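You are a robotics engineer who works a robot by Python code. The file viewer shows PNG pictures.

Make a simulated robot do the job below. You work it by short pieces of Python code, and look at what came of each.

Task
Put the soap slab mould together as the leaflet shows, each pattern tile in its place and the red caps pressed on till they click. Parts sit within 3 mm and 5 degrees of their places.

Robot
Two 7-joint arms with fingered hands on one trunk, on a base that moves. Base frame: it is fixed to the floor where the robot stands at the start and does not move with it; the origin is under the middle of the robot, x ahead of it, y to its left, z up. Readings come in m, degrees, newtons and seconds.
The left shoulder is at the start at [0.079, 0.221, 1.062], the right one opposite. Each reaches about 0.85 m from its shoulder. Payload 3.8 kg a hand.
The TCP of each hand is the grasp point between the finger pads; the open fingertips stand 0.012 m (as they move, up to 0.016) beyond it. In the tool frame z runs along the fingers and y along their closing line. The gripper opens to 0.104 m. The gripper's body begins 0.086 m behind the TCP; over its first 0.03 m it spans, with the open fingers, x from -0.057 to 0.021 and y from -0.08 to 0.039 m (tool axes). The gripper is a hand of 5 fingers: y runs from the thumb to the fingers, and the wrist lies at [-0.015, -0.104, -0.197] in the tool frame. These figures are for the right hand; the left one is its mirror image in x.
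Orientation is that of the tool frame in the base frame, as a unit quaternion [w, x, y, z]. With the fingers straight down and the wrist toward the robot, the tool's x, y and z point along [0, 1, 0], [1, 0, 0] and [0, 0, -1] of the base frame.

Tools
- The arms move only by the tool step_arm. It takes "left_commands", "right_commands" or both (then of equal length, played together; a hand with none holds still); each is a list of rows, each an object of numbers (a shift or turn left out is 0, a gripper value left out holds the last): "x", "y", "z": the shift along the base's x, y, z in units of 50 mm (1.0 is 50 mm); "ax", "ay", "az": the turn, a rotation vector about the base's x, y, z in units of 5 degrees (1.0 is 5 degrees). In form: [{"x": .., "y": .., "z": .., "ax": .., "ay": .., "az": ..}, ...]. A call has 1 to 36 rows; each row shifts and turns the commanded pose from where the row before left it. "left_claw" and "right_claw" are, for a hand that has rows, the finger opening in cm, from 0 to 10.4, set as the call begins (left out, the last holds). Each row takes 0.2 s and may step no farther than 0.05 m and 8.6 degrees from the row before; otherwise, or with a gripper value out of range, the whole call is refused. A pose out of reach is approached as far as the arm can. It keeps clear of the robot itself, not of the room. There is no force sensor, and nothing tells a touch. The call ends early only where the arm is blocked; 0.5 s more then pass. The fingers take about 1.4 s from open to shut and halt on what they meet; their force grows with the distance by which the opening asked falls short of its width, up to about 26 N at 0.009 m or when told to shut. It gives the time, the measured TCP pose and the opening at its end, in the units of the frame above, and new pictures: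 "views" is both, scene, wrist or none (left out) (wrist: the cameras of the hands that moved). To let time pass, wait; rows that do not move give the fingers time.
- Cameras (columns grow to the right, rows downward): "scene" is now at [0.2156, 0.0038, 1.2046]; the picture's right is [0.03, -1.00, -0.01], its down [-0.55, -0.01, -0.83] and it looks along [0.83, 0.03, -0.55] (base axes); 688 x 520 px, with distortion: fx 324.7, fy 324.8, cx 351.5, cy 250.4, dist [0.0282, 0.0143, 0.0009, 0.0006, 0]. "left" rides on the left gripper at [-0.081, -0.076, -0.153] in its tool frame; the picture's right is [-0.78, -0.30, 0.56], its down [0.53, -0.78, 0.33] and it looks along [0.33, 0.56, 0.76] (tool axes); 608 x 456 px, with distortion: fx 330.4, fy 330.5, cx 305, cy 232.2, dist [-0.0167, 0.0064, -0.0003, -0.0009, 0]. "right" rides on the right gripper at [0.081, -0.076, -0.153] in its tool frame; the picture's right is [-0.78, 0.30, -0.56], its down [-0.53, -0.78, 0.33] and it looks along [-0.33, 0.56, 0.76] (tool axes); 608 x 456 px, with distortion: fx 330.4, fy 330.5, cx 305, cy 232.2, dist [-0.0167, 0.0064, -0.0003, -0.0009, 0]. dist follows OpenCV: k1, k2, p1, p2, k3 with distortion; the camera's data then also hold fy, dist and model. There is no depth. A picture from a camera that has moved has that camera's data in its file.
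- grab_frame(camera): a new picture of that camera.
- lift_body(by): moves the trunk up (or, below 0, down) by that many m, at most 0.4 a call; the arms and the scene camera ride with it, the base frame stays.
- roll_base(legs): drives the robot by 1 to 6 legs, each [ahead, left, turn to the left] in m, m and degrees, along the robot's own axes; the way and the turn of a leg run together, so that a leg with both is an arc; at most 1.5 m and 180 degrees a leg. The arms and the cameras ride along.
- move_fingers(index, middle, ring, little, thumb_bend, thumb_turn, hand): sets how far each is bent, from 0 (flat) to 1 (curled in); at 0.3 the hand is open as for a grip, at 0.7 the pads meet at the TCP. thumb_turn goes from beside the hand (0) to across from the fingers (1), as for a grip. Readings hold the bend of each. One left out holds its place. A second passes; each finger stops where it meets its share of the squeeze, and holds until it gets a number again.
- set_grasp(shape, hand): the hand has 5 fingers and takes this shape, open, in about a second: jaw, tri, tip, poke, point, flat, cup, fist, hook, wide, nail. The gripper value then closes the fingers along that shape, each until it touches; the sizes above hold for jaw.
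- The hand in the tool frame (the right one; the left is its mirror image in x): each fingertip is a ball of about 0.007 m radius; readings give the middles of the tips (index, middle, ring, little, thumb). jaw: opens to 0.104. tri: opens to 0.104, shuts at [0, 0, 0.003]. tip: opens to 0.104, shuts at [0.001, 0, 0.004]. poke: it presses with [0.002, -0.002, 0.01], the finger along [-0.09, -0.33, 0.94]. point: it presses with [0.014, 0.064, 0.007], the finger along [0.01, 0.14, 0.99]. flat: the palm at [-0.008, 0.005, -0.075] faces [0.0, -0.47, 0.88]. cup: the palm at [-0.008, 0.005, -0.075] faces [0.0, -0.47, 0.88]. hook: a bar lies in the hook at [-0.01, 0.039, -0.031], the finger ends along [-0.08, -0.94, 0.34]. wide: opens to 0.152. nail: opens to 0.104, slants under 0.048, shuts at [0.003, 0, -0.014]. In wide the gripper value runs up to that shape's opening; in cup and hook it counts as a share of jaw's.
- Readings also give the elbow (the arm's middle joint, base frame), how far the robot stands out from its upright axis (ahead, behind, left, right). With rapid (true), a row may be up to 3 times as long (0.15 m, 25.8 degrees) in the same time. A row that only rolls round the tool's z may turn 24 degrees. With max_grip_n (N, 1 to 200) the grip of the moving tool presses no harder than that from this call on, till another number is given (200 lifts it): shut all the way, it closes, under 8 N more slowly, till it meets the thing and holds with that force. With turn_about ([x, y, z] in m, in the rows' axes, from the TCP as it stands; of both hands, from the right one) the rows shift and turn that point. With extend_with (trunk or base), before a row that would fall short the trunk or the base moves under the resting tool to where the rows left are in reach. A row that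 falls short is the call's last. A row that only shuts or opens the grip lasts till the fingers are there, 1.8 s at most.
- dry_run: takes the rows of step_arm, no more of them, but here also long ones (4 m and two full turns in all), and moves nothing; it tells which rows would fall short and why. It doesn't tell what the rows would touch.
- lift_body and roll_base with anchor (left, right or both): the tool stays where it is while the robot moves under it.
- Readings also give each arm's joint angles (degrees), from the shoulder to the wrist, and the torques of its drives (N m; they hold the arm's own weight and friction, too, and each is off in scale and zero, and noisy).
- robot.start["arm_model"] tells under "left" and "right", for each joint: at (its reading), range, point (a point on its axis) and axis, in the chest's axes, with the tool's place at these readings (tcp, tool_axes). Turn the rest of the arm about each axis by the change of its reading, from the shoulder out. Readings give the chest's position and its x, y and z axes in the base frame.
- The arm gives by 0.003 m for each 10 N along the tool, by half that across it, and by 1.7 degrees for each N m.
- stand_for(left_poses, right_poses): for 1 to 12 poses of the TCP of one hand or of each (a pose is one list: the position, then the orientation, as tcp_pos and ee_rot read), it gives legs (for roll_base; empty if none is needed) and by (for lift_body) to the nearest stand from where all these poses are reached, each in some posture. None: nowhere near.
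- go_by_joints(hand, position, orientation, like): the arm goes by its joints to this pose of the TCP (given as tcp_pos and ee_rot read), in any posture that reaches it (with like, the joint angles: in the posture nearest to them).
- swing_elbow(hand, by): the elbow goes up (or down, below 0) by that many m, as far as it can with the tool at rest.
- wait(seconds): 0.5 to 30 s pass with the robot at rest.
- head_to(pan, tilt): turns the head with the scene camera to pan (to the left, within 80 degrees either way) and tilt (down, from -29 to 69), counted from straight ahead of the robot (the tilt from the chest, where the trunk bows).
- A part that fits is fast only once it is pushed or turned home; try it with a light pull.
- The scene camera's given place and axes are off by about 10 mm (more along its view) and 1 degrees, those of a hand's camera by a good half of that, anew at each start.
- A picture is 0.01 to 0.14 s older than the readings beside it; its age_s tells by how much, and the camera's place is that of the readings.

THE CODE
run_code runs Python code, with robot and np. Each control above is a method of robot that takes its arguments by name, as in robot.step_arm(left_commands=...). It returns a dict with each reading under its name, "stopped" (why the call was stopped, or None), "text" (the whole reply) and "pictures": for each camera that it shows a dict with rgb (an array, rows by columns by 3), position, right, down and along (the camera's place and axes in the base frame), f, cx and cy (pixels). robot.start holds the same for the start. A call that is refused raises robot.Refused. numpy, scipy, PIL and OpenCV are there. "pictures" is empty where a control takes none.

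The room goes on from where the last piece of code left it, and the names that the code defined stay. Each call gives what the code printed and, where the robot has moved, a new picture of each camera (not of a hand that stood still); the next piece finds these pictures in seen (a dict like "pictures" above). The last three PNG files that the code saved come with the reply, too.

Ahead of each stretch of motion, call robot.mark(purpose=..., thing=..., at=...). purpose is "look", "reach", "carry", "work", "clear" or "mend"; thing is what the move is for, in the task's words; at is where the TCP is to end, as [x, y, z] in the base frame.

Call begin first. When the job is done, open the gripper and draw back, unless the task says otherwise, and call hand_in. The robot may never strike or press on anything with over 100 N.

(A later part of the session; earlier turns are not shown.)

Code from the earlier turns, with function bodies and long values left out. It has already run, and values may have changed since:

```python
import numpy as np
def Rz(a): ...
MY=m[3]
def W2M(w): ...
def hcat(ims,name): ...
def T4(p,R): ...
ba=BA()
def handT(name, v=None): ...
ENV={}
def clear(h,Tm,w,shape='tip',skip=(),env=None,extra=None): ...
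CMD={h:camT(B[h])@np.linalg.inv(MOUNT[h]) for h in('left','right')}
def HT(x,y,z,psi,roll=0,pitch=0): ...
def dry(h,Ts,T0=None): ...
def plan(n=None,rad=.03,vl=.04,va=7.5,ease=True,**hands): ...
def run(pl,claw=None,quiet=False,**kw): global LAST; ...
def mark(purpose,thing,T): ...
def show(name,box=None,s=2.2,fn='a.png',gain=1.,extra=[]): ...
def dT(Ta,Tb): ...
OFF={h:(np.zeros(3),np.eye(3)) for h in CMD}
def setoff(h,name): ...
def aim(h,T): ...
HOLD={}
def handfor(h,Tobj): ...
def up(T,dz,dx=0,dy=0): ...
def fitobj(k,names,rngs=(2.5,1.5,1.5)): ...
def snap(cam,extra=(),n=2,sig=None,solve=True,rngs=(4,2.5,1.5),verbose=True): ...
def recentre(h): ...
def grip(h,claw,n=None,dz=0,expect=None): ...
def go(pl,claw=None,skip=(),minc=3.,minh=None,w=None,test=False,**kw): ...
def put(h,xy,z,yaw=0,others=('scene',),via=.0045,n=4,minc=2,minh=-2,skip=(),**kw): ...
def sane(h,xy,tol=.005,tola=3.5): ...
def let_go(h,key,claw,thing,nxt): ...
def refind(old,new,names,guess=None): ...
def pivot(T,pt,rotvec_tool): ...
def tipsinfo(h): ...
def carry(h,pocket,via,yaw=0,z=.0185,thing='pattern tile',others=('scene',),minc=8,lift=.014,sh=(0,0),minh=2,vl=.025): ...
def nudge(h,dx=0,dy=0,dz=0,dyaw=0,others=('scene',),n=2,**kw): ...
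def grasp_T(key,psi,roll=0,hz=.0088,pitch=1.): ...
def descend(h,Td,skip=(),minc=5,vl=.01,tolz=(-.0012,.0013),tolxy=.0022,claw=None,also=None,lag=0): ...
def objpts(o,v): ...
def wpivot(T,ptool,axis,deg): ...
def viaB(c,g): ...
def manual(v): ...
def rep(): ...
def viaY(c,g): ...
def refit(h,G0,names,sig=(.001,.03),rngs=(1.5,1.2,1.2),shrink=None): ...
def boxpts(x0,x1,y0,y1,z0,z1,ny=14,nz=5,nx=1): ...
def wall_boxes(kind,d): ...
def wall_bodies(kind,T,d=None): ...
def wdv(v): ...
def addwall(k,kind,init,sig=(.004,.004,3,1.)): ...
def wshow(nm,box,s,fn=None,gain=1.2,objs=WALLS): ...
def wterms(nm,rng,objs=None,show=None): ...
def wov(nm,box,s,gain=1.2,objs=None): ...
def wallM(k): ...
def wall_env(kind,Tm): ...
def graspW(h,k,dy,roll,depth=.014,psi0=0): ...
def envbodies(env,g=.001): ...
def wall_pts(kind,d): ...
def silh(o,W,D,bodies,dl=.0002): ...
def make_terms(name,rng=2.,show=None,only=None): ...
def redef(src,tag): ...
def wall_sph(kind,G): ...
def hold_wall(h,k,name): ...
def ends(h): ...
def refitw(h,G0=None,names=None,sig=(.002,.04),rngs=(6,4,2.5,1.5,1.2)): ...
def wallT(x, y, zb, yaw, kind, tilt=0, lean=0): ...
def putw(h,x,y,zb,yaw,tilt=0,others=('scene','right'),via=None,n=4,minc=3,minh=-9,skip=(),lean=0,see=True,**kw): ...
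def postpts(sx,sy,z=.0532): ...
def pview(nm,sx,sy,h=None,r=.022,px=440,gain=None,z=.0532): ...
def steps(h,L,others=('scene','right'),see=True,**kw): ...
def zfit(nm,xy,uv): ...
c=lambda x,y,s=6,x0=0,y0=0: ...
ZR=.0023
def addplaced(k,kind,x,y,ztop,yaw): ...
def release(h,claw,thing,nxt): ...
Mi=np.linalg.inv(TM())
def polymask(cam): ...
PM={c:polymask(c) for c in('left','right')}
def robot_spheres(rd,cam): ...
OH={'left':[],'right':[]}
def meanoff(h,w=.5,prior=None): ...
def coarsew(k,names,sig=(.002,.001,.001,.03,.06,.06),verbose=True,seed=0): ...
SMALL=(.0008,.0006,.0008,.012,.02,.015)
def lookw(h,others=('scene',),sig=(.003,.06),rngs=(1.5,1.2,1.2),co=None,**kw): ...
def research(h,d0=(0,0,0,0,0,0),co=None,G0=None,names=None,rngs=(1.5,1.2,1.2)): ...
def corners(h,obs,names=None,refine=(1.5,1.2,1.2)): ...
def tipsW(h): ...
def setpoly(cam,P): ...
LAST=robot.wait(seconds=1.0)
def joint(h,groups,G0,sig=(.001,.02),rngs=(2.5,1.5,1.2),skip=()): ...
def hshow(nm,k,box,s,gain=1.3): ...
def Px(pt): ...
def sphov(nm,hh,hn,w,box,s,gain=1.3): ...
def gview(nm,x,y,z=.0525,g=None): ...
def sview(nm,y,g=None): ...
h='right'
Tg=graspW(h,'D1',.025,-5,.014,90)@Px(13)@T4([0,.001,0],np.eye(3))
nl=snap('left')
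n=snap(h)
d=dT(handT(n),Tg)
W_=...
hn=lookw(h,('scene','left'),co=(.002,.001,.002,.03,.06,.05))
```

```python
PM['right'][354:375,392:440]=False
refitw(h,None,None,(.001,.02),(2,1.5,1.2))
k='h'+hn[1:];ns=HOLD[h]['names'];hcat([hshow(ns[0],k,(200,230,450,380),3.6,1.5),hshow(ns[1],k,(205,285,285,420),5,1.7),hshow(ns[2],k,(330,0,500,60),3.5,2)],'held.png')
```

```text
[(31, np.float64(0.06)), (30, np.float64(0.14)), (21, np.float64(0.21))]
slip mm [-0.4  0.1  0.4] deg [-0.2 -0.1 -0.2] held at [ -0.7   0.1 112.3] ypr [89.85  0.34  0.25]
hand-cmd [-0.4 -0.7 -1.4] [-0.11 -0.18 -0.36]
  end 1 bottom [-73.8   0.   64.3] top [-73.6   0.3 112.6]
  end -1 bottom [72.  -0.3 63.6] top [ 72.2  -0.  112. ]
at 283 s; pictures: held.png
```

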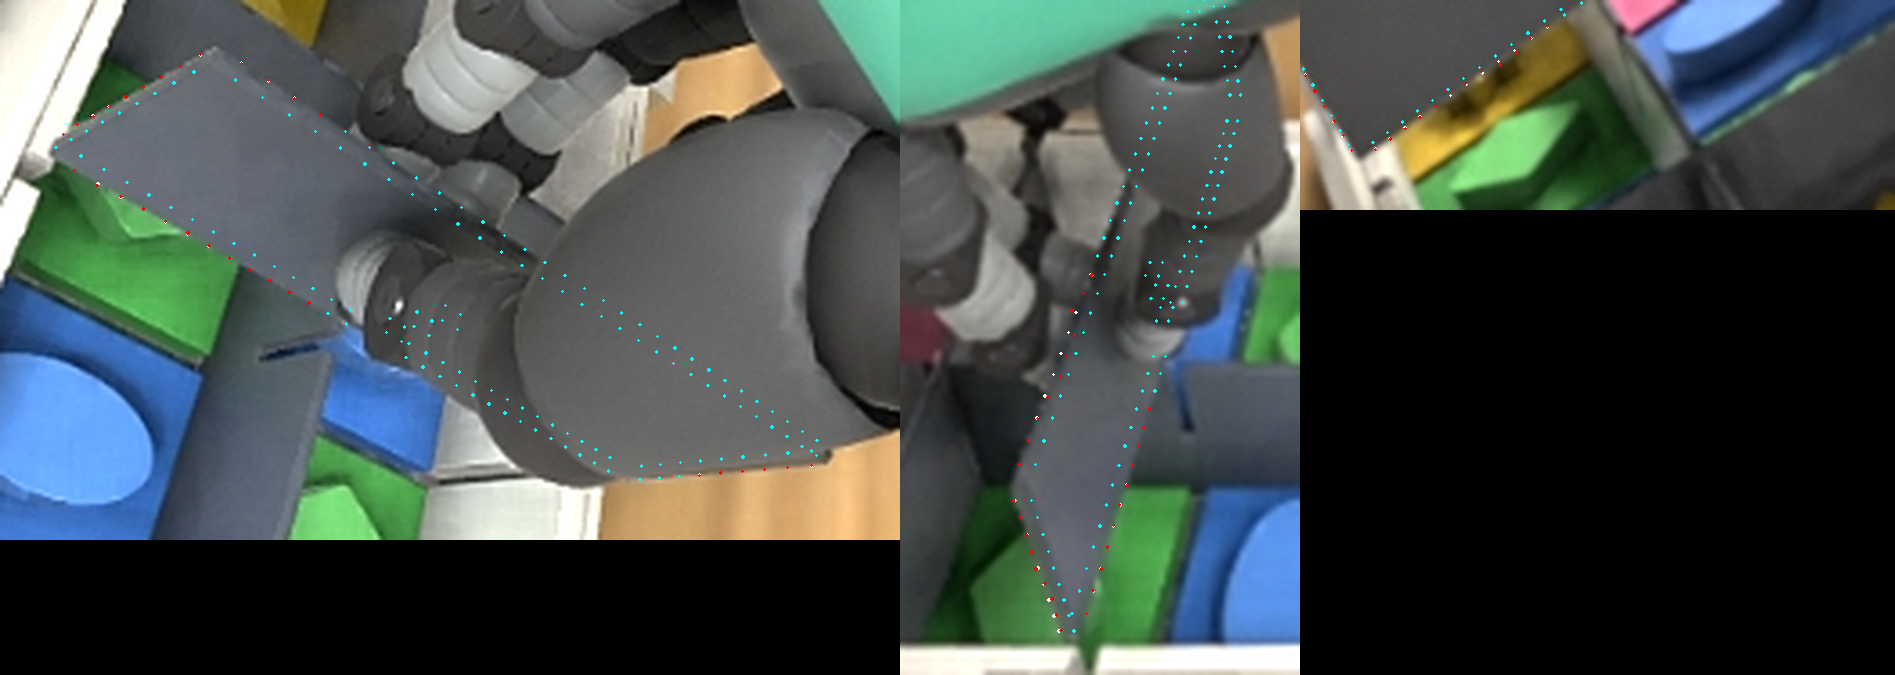

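```python
import inspect
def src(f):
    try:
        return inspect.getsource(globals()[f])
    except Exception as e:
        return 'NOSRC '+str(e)
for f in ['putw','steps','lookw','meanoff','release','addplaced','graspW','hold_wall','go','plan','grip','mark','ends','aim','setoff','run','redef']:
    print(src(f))
```

```text
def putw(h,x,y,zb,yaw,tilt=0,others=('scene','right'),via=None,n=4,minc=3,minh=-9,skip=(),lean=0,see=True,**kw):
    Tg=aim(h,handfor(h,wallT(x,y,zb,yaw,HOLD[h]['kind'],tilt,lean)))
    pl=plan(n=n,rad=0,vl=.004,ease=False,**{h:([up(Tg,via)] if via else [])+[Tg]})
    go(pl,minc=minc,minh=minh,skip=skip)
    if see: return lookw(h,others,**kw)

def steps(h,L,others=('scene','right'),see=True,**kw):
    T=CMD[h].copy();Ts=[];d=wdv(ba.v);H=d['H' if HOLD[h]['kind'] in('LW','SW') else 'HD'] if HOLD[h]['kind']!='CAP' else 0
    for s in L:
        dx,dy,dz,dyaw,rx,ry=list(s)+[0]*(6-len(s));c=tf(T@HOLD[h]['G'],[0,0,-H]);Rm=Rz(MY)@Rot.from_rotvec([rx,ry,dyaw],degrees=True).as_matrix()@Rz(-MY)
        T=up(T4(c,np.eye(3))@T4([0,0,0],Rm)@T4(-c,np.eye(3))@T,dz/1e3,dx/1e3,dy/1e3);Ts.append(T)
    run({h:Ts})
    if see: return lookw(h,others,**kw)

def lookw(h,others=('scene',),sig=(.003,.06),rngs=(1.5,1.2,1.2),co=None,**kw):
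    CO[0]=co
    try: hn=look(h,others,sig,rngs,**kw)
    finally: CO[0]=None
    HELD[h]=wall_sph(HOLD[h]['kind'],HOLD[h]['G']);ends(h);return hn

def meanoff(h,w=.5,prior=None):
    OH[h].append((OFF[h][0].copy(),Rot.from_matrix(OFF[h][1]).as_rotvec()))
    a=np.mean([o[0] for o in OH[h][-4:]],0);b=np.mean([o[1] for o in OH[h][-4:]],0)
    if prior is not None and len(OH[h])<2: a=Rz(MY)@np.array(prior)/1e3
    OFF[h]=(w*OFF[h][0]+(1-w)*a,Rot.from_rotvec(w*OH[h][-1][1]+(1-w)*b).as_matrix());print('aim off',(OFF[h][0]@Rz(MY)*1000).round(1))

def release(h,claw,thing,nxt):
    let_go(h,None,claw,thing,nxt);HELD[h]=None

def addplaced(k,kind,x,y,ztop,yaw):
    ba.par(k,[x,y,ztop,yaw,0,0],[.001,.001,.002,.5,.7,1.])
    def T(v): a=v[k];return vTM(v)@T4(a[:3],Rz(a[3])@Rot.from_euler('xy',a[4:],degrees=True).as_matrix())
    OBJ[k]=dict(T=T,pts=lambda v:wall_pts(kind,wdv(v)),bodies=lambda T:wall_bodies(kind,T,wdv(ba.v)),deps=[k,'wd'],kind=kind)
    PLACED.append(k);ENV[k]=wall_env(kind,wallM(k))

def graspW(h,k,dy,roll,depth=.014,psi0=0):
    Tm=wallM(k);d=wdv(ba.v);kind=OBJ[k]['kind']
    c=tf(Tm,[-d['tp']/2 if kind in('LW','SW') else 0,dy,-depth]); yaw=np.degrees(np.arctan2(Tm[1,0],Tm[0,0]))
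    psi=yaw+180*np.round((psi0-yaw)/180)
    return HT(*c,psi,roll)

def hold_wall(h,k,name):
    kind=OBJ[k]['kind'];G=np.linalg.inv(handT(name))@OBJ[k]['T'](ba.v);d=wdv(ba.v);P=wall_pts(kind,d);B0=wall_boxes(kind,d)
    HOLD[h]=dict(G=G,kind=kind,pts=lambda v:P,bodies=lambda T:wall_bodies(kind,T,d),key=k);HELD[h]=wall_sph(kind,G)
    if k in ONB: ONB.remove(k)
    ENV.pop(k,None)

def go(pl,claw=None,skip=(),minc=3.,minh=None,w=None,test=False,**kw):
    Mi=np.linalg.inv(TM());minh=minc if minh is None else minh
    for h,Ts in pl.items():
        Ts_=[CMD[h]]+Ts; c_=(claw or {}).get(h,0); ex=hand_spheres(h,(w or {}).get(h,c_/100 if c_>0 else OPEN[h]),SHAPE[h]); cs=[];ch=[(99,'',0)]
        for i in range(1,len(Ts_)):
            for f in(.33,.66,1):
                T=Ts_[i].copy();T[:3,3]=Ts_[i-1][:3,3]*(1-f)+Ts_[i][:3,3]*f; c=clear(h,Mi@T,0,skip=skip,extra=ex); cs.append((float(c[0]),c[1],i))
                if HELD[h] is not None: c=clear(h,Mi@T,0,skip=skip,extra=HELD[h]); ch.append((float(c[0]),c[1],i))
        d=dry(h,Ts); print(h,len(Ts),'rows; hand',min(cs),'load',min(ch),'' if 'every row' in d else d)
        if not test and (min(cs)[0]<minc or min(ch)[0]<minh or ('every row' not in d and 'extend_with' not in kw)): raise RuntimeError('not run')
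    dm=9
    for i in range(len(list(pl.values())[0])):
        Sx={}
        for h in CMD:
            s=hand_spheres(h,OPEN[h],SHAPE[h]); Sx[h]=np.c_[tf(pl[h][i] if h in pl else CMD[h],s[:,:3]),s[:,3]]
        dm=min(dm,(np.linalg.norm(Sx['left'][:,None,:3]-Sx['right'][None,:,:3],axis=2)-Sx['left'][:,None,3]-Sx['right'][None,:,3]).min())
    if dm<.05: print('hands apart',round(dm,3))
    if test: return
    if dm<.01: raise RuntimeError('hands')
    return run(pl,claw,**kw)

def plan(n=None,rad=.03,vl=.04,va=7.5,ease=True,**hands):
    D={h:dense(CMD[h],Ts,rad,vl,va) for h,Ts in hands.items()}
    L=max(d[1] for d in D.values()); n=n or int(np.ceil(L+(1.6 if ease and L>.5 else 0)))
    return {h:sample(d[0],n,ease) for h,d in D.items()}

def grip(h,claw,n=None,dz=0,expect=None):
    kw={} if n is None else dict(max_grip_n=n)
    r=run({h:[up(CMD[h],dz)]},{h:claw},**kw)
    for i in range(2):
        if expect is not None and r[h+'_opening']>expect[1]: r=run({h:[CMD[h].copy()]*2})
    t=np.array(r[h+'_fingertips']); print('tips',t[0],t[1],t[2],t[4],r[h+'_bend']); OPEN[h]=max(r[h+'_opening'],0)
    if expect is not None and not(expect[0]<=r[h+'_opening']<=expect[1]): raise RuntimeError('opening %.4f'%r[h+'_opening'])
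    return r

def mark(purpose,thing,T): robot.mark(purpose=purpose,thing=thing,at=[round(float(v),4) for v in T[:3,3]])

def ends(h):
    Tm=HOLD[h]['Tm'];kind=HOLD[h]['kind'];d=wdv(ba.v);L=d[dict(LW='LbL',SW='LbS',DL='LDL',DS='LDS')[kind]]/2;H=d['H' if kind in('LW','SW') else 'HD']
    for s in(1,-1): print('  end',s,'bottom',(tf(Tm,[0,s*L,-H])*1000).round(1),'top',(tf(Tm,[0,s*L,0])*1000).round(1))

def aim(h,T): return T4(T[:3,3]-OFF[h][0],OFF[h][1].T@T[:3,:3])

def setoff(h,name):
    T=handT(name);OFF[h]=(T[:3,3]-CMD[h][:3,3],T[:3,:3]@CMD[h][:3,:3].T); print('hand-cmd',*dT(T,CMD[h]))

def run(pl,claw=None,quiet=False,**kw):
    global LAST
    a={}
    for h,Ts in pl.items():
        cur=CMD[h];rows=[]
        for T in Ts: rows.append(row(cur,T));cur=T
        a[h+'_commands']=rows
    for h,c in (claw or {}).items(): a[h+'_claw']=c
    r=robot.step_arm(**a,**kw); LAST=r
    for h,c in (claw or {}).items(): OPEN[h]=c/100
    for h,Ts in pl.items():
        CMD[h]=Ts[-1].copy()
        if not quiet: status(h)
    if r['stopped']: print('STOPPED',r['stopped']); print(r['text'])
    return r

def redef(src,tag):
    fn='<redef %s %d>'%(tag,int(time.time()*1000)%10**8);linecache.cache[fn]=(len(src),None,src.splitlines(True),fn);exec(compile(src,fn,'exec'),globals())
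at 283 s; pictures: none, as the robot has not moved
```

```python
OH['right']=[];meanoff(h,prior=(0,-.6,-1.4))
hn=putw(h,0.0,.0003,.0555,90,others=('scene','left'),via=.004,co=(2,2,2) if False else SMALL)
```

```text
aim off [-0.2 -0.6 -1.4]
right 4 rows; hand (33.6, 'DLp', 4) load (4.0, 'LW2p', 4) 
right t 284.4 M [-25.1   0.5  89.5] err [-0.5 -1.1 -1.9] [-0.17  0.12 -0.41] open 0.002 elbow [-112. -436.  246.] q [109.4, 24.8, -85.0, 106.5, 97.5, -54.3, -8.3] chest z 1.0736
r309 n 402 med 0.22 e [-0.6  0.  -0.   0.3  1.3  2. ]
s310 n 400 med 0.14 e [ 0.2 -0.1 -0.2  0.  -0.5  0.3]
l311 n 472 med 0.19 e [ 1.3 -0.4 -0.5 -0.5  0.8  0.9]
  coarse [0.1 0.  0. ] [ 0.1  0.5 -0.1]
  r309 held pts 31 0.09
  s310 held pts 31 0.14
  l311 held pts 25 0.12
slip mm [ 0.1 -0.  -0. ] deg [-0.1  0.1 -0. ] sd [0.13 0.09 0.14] [0.16 0.14 0.07]
held at [  0.6   0.5 103.5] ypr [89.81  0.03  0.24]
hand-cmd [ 0.2 -0.5 -1.5] [-0.02  0.17 -0.52]
  end 1 bottom [-72.5   0.7  55.5] top [-72.3   0.7 103.8]
  end -1 bottom [73.3  0.2 54.9] top [ 73.5   0.2 103.2]
at 284 s; pictures: scene, right, held.png
```

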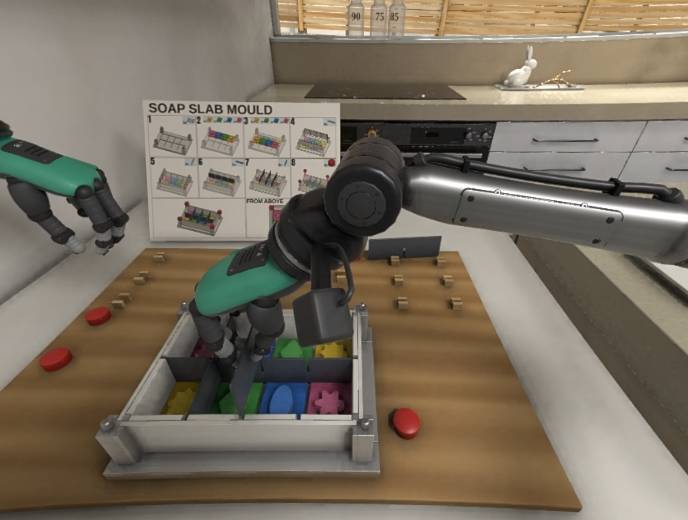

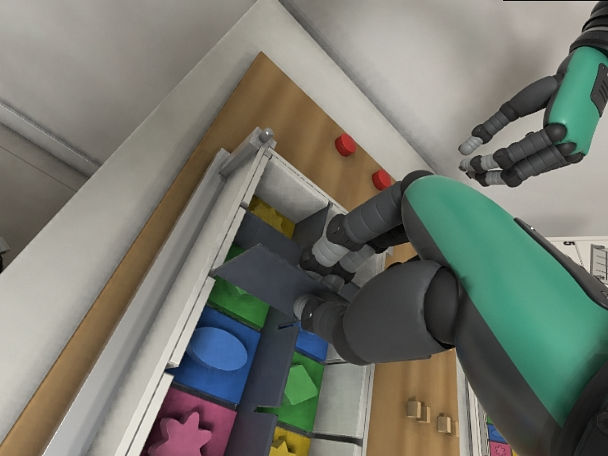

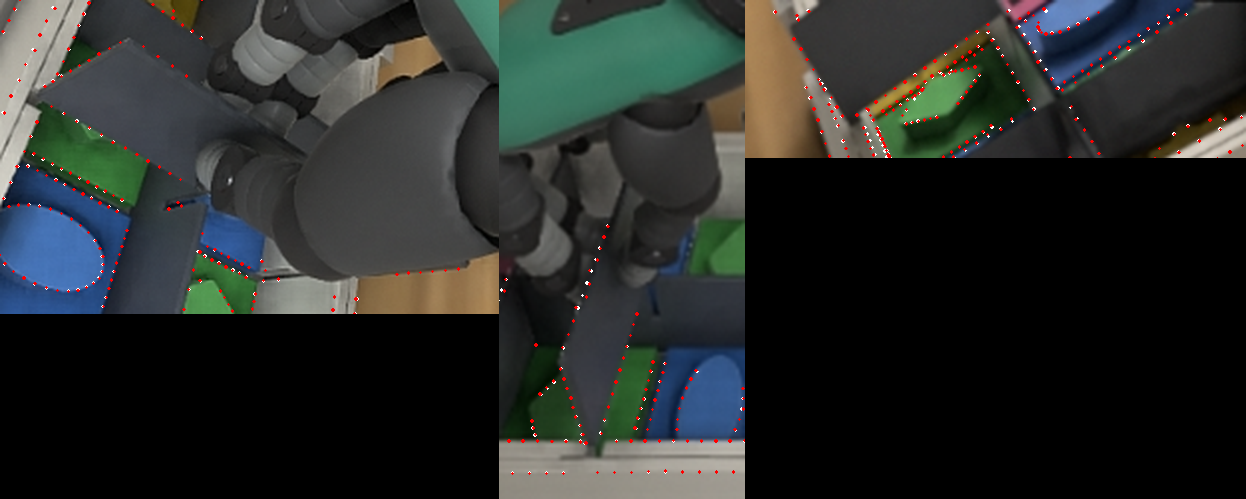

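```python
hn=steps(h,[(-.3,-.15,-2),(0,0,-2.5),(0,0,-2.5)],others=('scene','left'),co=SMALL)
```

```text
right t 285.4 M [-26.3   0.2  82.9] err [-1.4 -1.2 -1.5] [-0.17  0.12 -0.41] open 0.0011 elbow [-113. -437.  244.] q [108.8, 25.1, -85.5, 107.2, 96.5, -53.6, -8.0] chest z 1.0736
r312 n 384 med 0.21 e [ 0.2 -0.1 -0.1  0.1  0.6  1.7]
s313 n 383 med 0.14 e [ 0.3 -0.2 -0.3  0.  -0.5  0.4]
l314 n 446 med 0.2 e [ 1.2 -0.5 -0.6 -0.6  0.9  0.9]
  coarse [-0.5 -0.  -0.3] [-0.7 -0.9  0.2]
  r312 held pts 27 0.1
  s313 held pts 29 0.16
  l314 held pts 28 0.23
slip mm [-0.6 -0.   0.1] deg [-1.4 -1.3  0.2] sd [0.13 0.1  0.15] [0.16 0.15 0.07]
held at [-1.3 -0.6 96.3] ypr [89.97 -1.33 -1.15]
hand-cmd [-1.3 -0.8 -1.8] [ 0.02  0.14 -0.52]
  end 1 bottom [-73.2   0.6  46.6] top [-74.2  -0.6  94.9]
  end -1 bottom [72.6  0.4 49.5] top [71.6 -0.7 97.8]
at 285 s; pictures: scene, right, held.png
```

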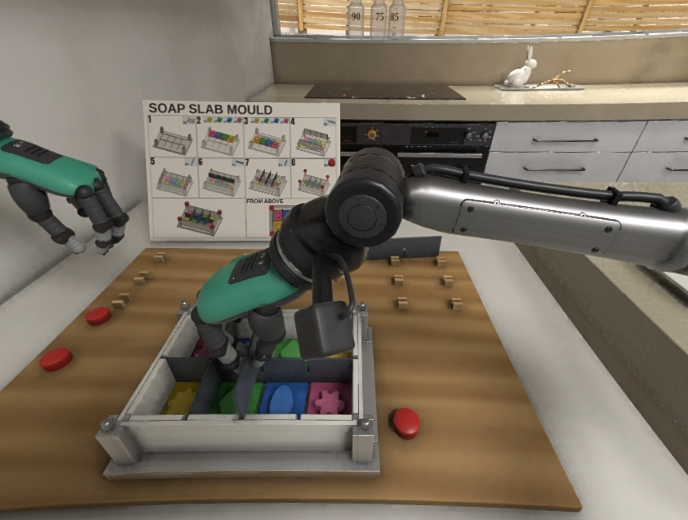

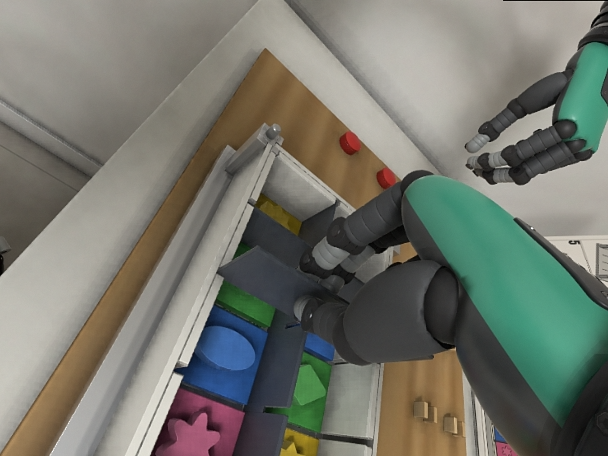

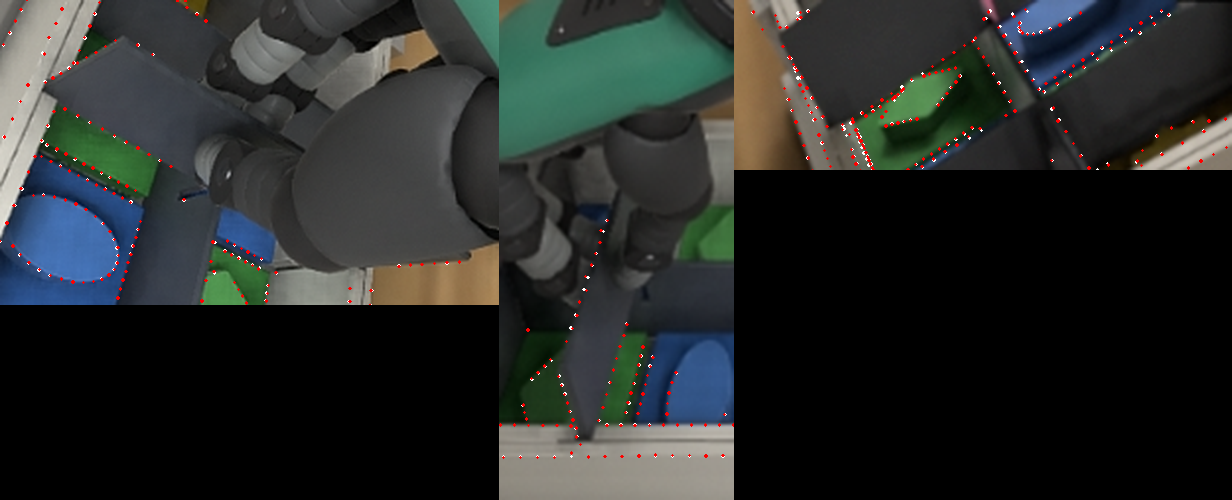

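```python
hn=steps(h,[(.2,-.1,-3,0,-.4,.4),(.1,-.1,-4,0,-.3,.3),(0,0,-5,0,0,.1),(0,0,-6),(0,0,-6),(0,0,-6)],others=('scene','left'),co=SMALL)
```

```text
right t 287.1 M [-24.3   0.7  52.7] err [-0.2 -1.  -2.1] [-0.21 -0.16 -0.19] open 0.0011 elbow [-112. -434.  233.] q [107.4, 24.7, -88.4, 106.9, 95.1, -51.6, -8.6] chest z 1.0719
r315 n 353 med 0.22 e [-0.2 -0.2  1.2  1.2  3.   2.4]
s316 n 379 med 0.17 e [ 0.6 -0.1 -0.1 -0.3 -1.2  0.8]
l317 n 409 med 0.23 e [ 1.8 -1.  -0.5 -2.1  0.1  0.9]
  coarse [ 0.2 -0.2 -0.4] [-0.1  0.7  0.1]
  r315 held pts 18 0.17
  s316 held pts 19 0.66
  l317 held pts 38 0.29
slip mm [ 0.4 -0.4 -0.5] deg [-0.2  1.3  0.2] sd [0.13 0.14 0.13] [0.15 0.17 0.09]
held at [ 0.9  0.2 65.8] ypr [90.35  0.66 -0.79]
hand-cmd [-0.5 -0.9 -1.9] [-0.01 -0.11 -0.31]
  end 1 bottom [-71.4  -0.8  16.5] top [-72.1  -0.3  64.8]
  end -1 bottom [74.4  0.1 18.5] top [73.8  0.7 66.8]
at 287 s; pictures: scene, right, held.png
```

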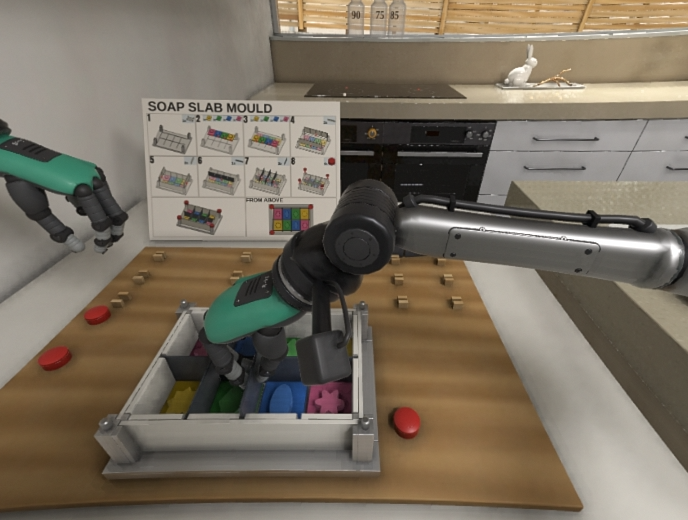

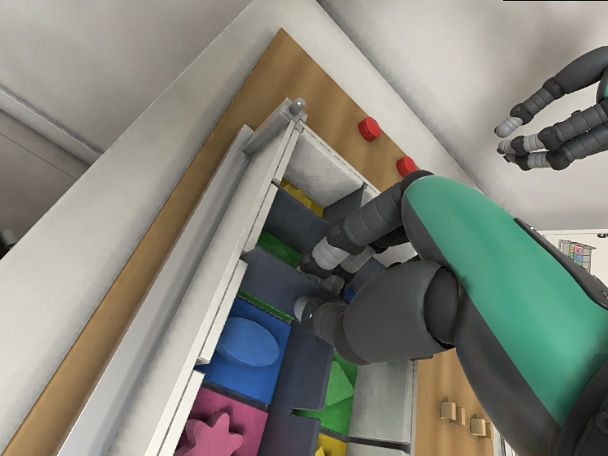

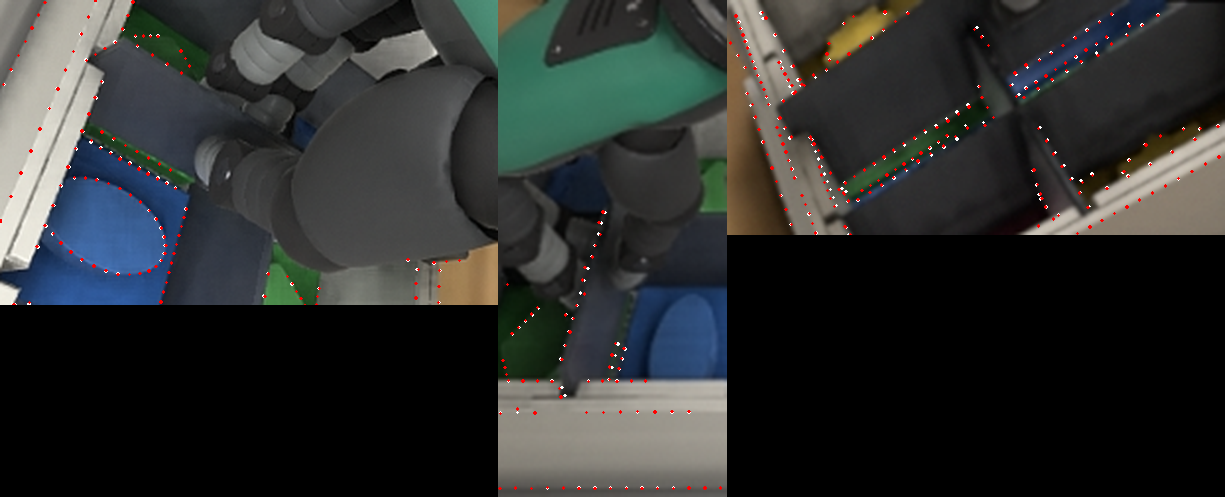

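```python
T=up(CMD[h],-.0158)
Tact=up(handT('r315'),-.0158)
print(clear(h,Mi@Tact,.002,'tri'))
hn=steps(h,[(0,0,-5,0,0,.2),(0,0,-5,0,0,.2),(0,0,-3.5),(0,0,-2.5)],others=('scene','left'),co=SMALL)
```

```text
(np.float64(3.4), 'DLp')
right t 288.2 M [-23.9   0.2  36.5] err [-0.1 -1.5 -2.5] [-0.25  0.13 -0.17] open 0.0 elbow [-108. -431.  220.] q [105.7, 24.4, -89.3, 106.3, 93.9, -50.6, -9.0] chest z 1.072
r318 n 330 med 0.23 e [-1.5 -0.5 -0.5  1.4  0.9  0.6]
s319 n 381 med 0.19 e [ 0.7 -0.5  0.1 -1.5 -1.3  0.8]
l320 n 391 med 0.25 e [ 1.4 -0.6 -0.5 -0.7  0.6  1. ]
  coarse [-0.1  0.2  0.2] [-0.  -0.2 -0.1]
  r318 held pts 4 0.07
  s319 held pts 13 0.28
  l320 held pts 14 0.17
slip mm [-0.5  0.5 -0. ] deg [ 0.3  0.1 -0.4] sd [0.26 0.35 0.35] [0.32 0.56 0.36]
held at [ 1.   0.9 49.3] ypr [90.01  0.85  0.06]
hand-cmd [-0.1  0.3 -2.3] [-0.09  0.07 -0.28]
  end 1 bottom [-71.9   0.2   1.1] top [-71.9   0.9  49.4]
  end -1 bottom [73.9  0.2  0.9] top [74.   0.9 49.2]
at 288 s; pictures: scene, right, held.png
```

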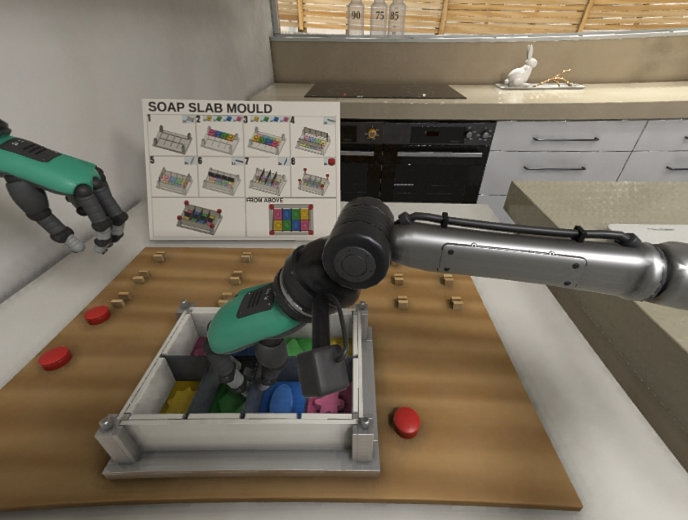

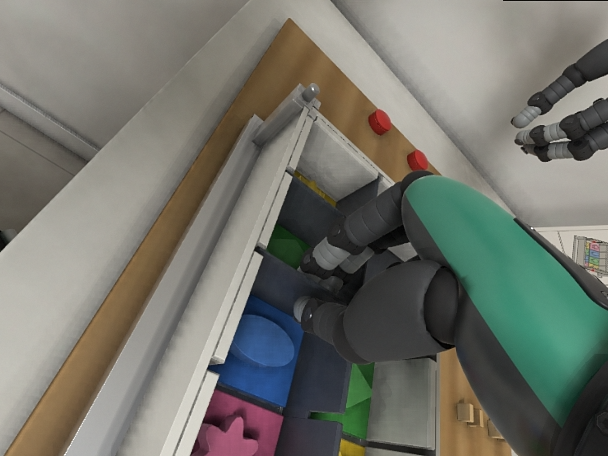

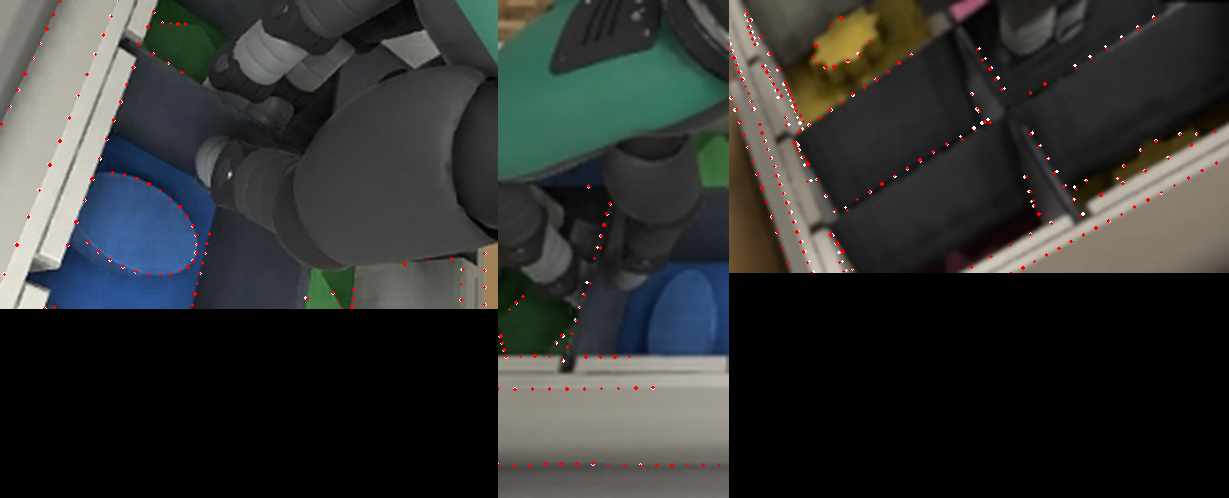

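```python
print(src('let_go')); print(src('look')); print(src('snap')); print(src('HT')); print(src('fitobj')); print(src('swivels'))
print(ENV.keys())
Tg=graspW('right','D3',.025,-5,.015)
print((Mi@Tg)[:3,3]*1000)
print((Mi@CMD[h]).round(3)); print((Mi@Tg).round(3))
print(ba.v['D3'])
```

```text
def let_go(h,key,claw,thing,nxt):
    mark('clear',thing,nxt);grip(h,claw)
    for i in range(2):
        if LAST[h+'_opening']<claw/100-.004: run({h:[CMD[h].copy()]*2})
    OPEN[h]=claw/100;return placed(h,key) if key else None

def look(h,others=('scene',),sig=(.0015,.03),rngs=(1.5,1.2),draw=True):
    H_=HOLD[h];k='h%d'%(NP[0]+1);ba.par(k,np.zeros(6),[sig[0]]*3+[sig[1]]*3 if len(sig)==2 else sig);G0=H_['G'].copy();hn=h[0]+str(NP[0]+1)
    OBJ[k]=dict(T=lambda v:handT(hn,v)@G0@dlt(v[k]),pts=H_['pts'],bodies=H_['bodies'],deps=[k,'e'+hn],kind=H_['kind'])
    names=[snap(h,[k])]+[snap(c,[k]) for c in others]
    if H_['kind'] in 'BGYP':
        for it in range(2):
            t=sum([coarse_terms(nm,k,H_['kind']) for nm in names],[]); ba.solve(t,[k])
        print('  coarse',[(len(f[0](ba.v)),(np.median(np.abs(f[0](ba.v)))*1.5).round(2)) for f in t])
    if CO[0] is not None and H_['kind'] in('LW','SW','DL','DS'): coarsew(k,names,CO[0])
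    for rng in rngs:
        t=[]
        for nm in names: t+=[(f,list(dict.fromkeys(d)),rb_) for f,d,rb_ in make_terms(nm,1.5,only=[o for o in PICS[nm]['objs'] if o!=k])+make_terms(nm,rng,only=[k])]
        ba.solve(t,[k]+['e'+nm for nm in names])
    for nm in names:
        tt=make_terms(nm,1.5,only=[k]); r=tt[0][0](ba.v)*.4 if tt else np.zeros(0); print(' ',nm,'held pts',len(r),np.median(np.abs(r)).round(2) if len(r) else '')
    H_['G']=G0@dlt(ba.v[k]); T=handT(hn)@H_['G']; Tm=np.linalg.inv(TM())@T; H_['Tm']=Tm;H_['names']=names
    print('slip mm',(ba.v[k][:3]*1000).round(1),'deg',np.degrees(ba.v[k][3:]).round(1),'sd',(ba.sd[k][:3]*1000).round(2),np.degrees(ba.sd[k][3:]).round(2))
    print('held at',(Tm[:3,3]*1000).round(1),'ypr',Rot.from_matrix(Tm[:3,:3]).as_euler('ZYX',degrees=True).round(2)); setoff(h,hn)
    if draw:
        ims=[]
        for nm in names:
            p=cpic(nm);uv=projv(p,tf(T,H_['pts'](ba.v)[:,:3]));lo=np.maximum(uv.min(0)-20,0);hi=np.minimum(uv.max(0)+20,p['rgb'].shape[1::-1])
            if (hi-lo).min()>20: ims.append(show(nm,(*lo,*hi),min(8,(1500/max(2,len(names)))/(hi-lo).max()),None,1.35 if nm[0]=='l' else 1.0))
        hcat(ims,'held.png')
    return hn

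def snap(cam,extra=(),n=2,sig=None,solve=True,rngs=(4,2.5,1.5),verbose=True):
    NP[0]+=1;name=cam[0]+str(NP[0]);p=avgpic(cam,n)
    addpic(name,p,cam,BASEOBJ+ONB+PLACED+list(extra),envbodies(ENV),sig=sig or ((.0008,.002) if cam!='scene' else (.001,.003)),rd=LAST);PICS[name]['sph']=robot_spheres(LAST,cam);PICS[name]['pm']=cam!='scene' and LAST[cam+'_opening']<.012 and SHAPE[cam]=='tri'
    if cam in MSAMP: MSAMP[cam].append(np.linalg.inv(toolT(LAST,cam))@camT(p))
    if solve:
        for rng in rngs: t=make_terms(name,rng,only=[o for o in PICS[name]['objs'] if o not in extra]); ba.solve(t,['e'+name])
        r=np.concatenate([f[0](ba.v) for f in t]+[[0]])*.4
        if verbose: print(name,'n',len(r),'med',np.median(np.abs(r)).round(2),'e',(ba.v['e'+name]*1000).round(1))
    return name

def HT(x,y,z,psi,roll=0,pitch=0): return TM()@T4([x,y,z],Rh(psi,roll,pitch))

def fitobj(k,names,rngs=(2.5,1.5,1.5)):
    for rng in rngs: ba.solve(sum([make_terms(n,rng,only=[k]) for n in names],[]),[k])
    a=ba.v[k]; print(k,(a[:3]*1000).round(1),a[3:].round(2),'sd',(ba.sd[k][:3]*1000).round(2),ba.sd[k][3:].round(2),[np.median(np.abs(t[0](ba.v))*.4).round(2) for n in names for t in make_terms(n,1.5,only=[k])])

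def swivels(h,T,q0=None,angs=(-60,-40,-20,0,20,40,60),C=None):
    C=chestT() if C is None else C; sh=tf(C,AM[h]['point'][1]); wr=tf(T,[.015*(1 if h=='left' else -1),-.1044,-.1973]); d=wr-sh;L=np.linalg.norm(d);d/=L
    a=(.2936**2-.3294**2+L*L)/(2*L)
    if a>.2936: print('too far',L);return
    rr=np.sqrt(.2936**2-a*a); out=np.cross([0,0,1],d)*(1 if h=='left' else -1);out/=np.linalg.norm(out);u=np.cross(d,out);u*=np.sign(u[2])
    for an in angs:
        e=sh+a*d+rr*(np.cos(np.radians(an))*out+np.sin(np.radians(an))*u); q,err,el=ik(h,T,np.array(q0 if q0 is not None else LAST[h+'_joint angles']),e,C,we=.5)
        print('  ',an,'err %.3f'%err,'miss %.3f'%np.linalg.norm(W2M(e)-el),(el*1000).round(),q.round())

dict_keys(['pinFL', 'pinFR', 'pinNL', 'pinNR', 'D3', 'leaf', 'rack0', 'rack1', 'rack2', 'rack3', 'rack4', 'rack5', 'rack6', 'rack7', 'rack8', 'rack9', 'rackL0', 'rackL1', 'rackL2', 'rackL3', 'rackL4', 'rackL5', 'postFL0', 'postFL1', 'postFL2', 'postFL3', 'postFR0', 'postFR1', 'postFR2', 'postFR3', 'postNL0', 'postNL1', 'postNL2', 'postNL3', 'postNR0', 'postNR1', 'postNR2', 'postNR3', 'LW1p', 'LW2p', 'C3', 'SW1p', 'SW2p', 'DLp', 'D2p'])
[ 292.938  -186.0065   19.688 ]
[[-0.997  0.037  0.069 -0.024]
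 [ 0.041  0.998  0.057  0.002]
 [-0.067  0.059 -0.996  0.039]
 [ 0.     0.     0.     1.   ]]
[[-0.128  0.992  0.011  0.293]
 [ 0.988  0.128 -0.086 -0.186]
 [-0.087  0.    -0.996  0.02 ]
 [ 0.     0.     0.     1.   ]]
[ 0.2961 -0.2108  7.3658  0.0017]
at 288 s; pictures: none, as the robot has not moved
```

```python
Tg=graspW('right','D3',.025,-5,.015)
OFF[h]=(Rz(MY)@np.array([0,-.0005,-.0013]),np.eye(3))
Thov=aim(h,up(Tg,.032))
release(h,1.5,'second short divider',up(CMD[h],.06))
addplaced('D1p','DS',0,.0003,.0503,90)
T1=up(CMD[h],.065)
T2=up(Thov,.045,-.03,.02)
pl=plan(right=[T1,T2,Thov],rad=.03)
go(pl,claw={h:1.6},test=True,skip=('D1p',))
```

```text
right t 289.7 M [-23.7   0.5  36.9] err [ 0.2 -1.2 -2.1] [-0.25  0.13 -0.17] open 0.0148 elbow [-108. -431.  220.] q [105.7, 24.4, -89.3, 106.3, 94.0, -50.6, -9.1] chest z 1.072
tips [0.0084 0.0142 0.004 ] [-0.0087  0.0138  0.004 ] [-0.0251 -0.0065 -0.058 ] [ 0.0003 -0.0143  0.0028] [0.64, 0.65, 0.97, 0.97, 0.64, 1.0]
right 16 rows; hand (2.7, 'DLp', 1) load (99, '', 0)
at 290 s; pictures: scene, right
```

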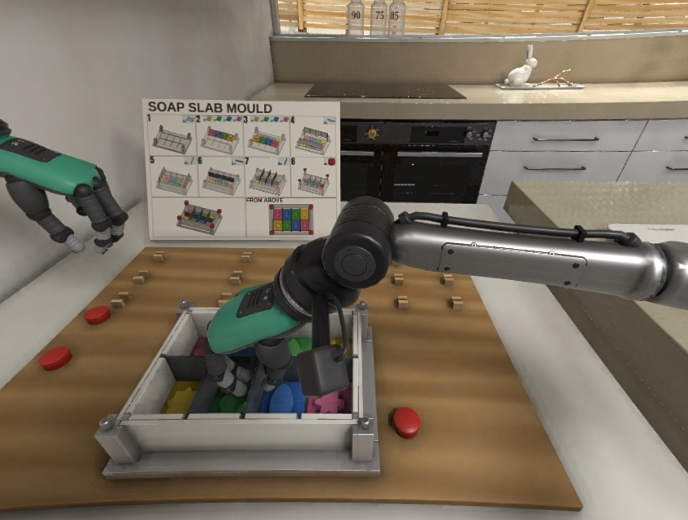

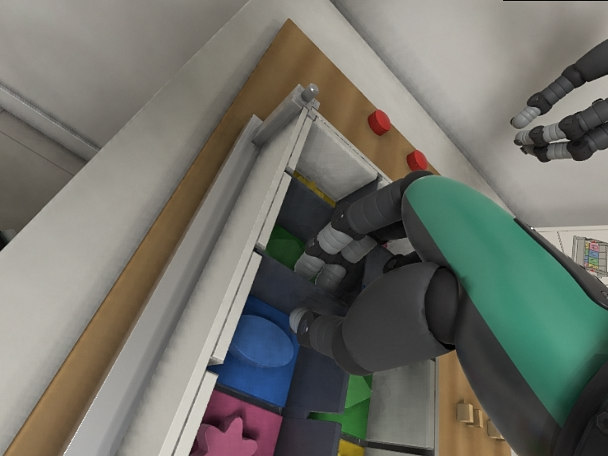

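```python
mark('reach','third short divider',Tg)
go(pl,claw={h:1.6},skip=('D1p',),minc=2)
n1=snap('right');n2=snap('scene');n3=snap('left')
setoff(h,n1)
fitobj('D3',[n1,n2])
for k in ['D1p','D2p']: fitobj(k,[n2,n3])
hcat([show(n1,(0,0,608,456),1.3,None,1.0),show(n2,(80,200,500,500),1.9,None,1.0)],'a.png')
```

```text
right 16 rows; hand (2.7, 'DLp', 1) load (99, '', 0) 
right t 293.4 M [ 293.6 -186.6   50.6] err [ 0.7 -1.1 -2.4] [-0.13  0.14  0.09] open 0.0159 elbow [ -93. -362.  248.] q [111.1, 10.4, -98.2, 47.6, 76.4, -59.8, 32.7] chest z 1.0719
r321 n 27 med 0.15 e [-0.2 -0.4  0.   0.5 -0.4 -0.5]
s322 n 817 med 0.21 e [-0.4 -0.4 -0.1 -1.2  0.5 -0.5]
l323 n 419 med 0.32 e [ 1.6 -1.1 -1.  -2.3 -0.   1.7]
hand-cmd [ 0.3  0.7 -3.2] [-0.14  0.11 -0.01]
D3 [ 295.9 -210.8 7153.9] [-0.] sd [  0.12   0.11 148.07] [0.02] [np.float64(0.19), np.float64(0.14)]
D1p [ 1.  -0.2 50.7] [90.38  0.76  0.22] sd [0.29 0.1  0.18] [0.15 0.33 0.34] [np.float64(0.16), np.float64(0.3)]
D2p [-0.3 54.8 50.1] [-89.86   0.1    0.38] sd [0.21 0.08 0.09] [0.11 0.13 0.3 ] [np.float64(0.09), np.float64(0.04)]
at 293 s; pictures: scene, right, a.png
```

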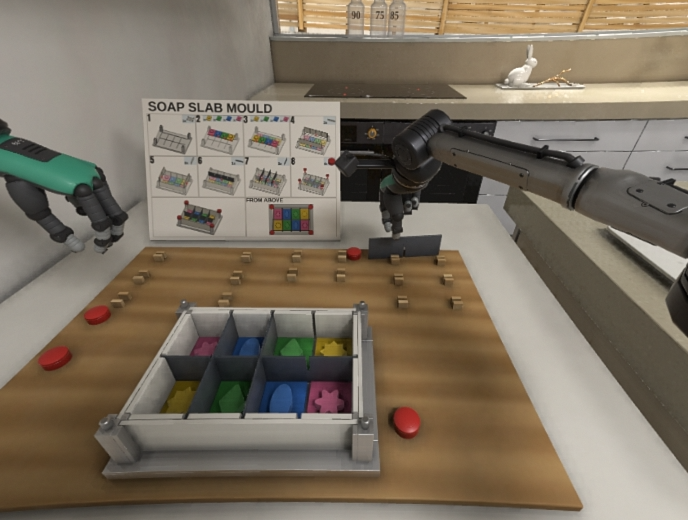

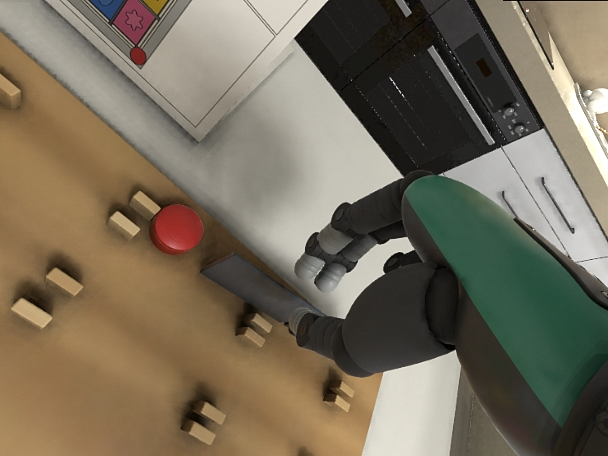

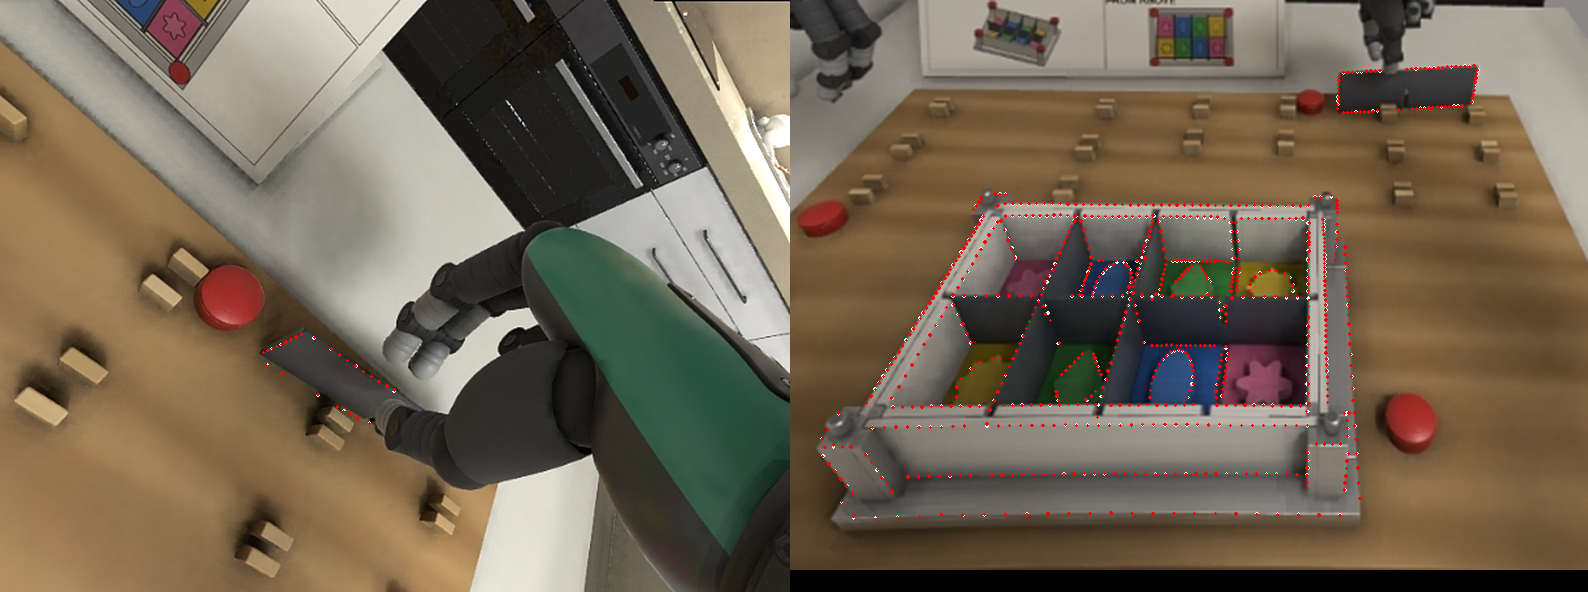

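```python
Tg=graspW('right','D3',.025,-5,.015)
Ta=aim(h,Tg)
pl=plan(right=[up(Ta,.012),Ta],n=4,rad=0,ease=True)
go(pl,skip=('D3',))
n1=snap('right');n2=snap('scene')
setoff(h,n1); print(dT(handT(n1),Tg))
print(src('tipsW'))
hcat([show(n1,(150,150,450,400),2.5,None,1.2),show(n2,(330,190,480,290),5,None,1.2)],'a.png')
```

```text
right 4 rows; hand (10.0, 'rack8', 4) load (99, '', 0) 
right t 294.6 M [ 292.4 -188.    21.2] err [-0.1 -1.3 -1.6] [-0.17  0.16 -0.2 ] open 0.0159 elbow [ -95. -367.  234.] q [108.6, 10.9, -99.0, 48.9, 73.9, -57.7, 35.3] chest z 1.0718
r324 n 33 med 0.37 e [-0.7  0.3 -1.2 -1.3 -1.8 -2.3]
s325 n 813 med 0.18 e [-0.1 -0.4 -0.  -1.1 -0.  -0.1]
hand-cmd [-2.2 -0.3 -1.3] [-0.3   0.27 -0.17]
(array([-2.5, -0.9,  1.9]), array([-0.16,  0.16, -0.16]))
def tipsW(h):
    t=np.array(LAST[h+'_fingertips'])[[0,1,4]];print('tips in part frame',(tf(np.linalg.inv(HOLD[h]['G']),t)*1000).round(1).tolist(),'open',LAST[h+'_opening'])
at 295 s; pictures: scene, right, a.png
```

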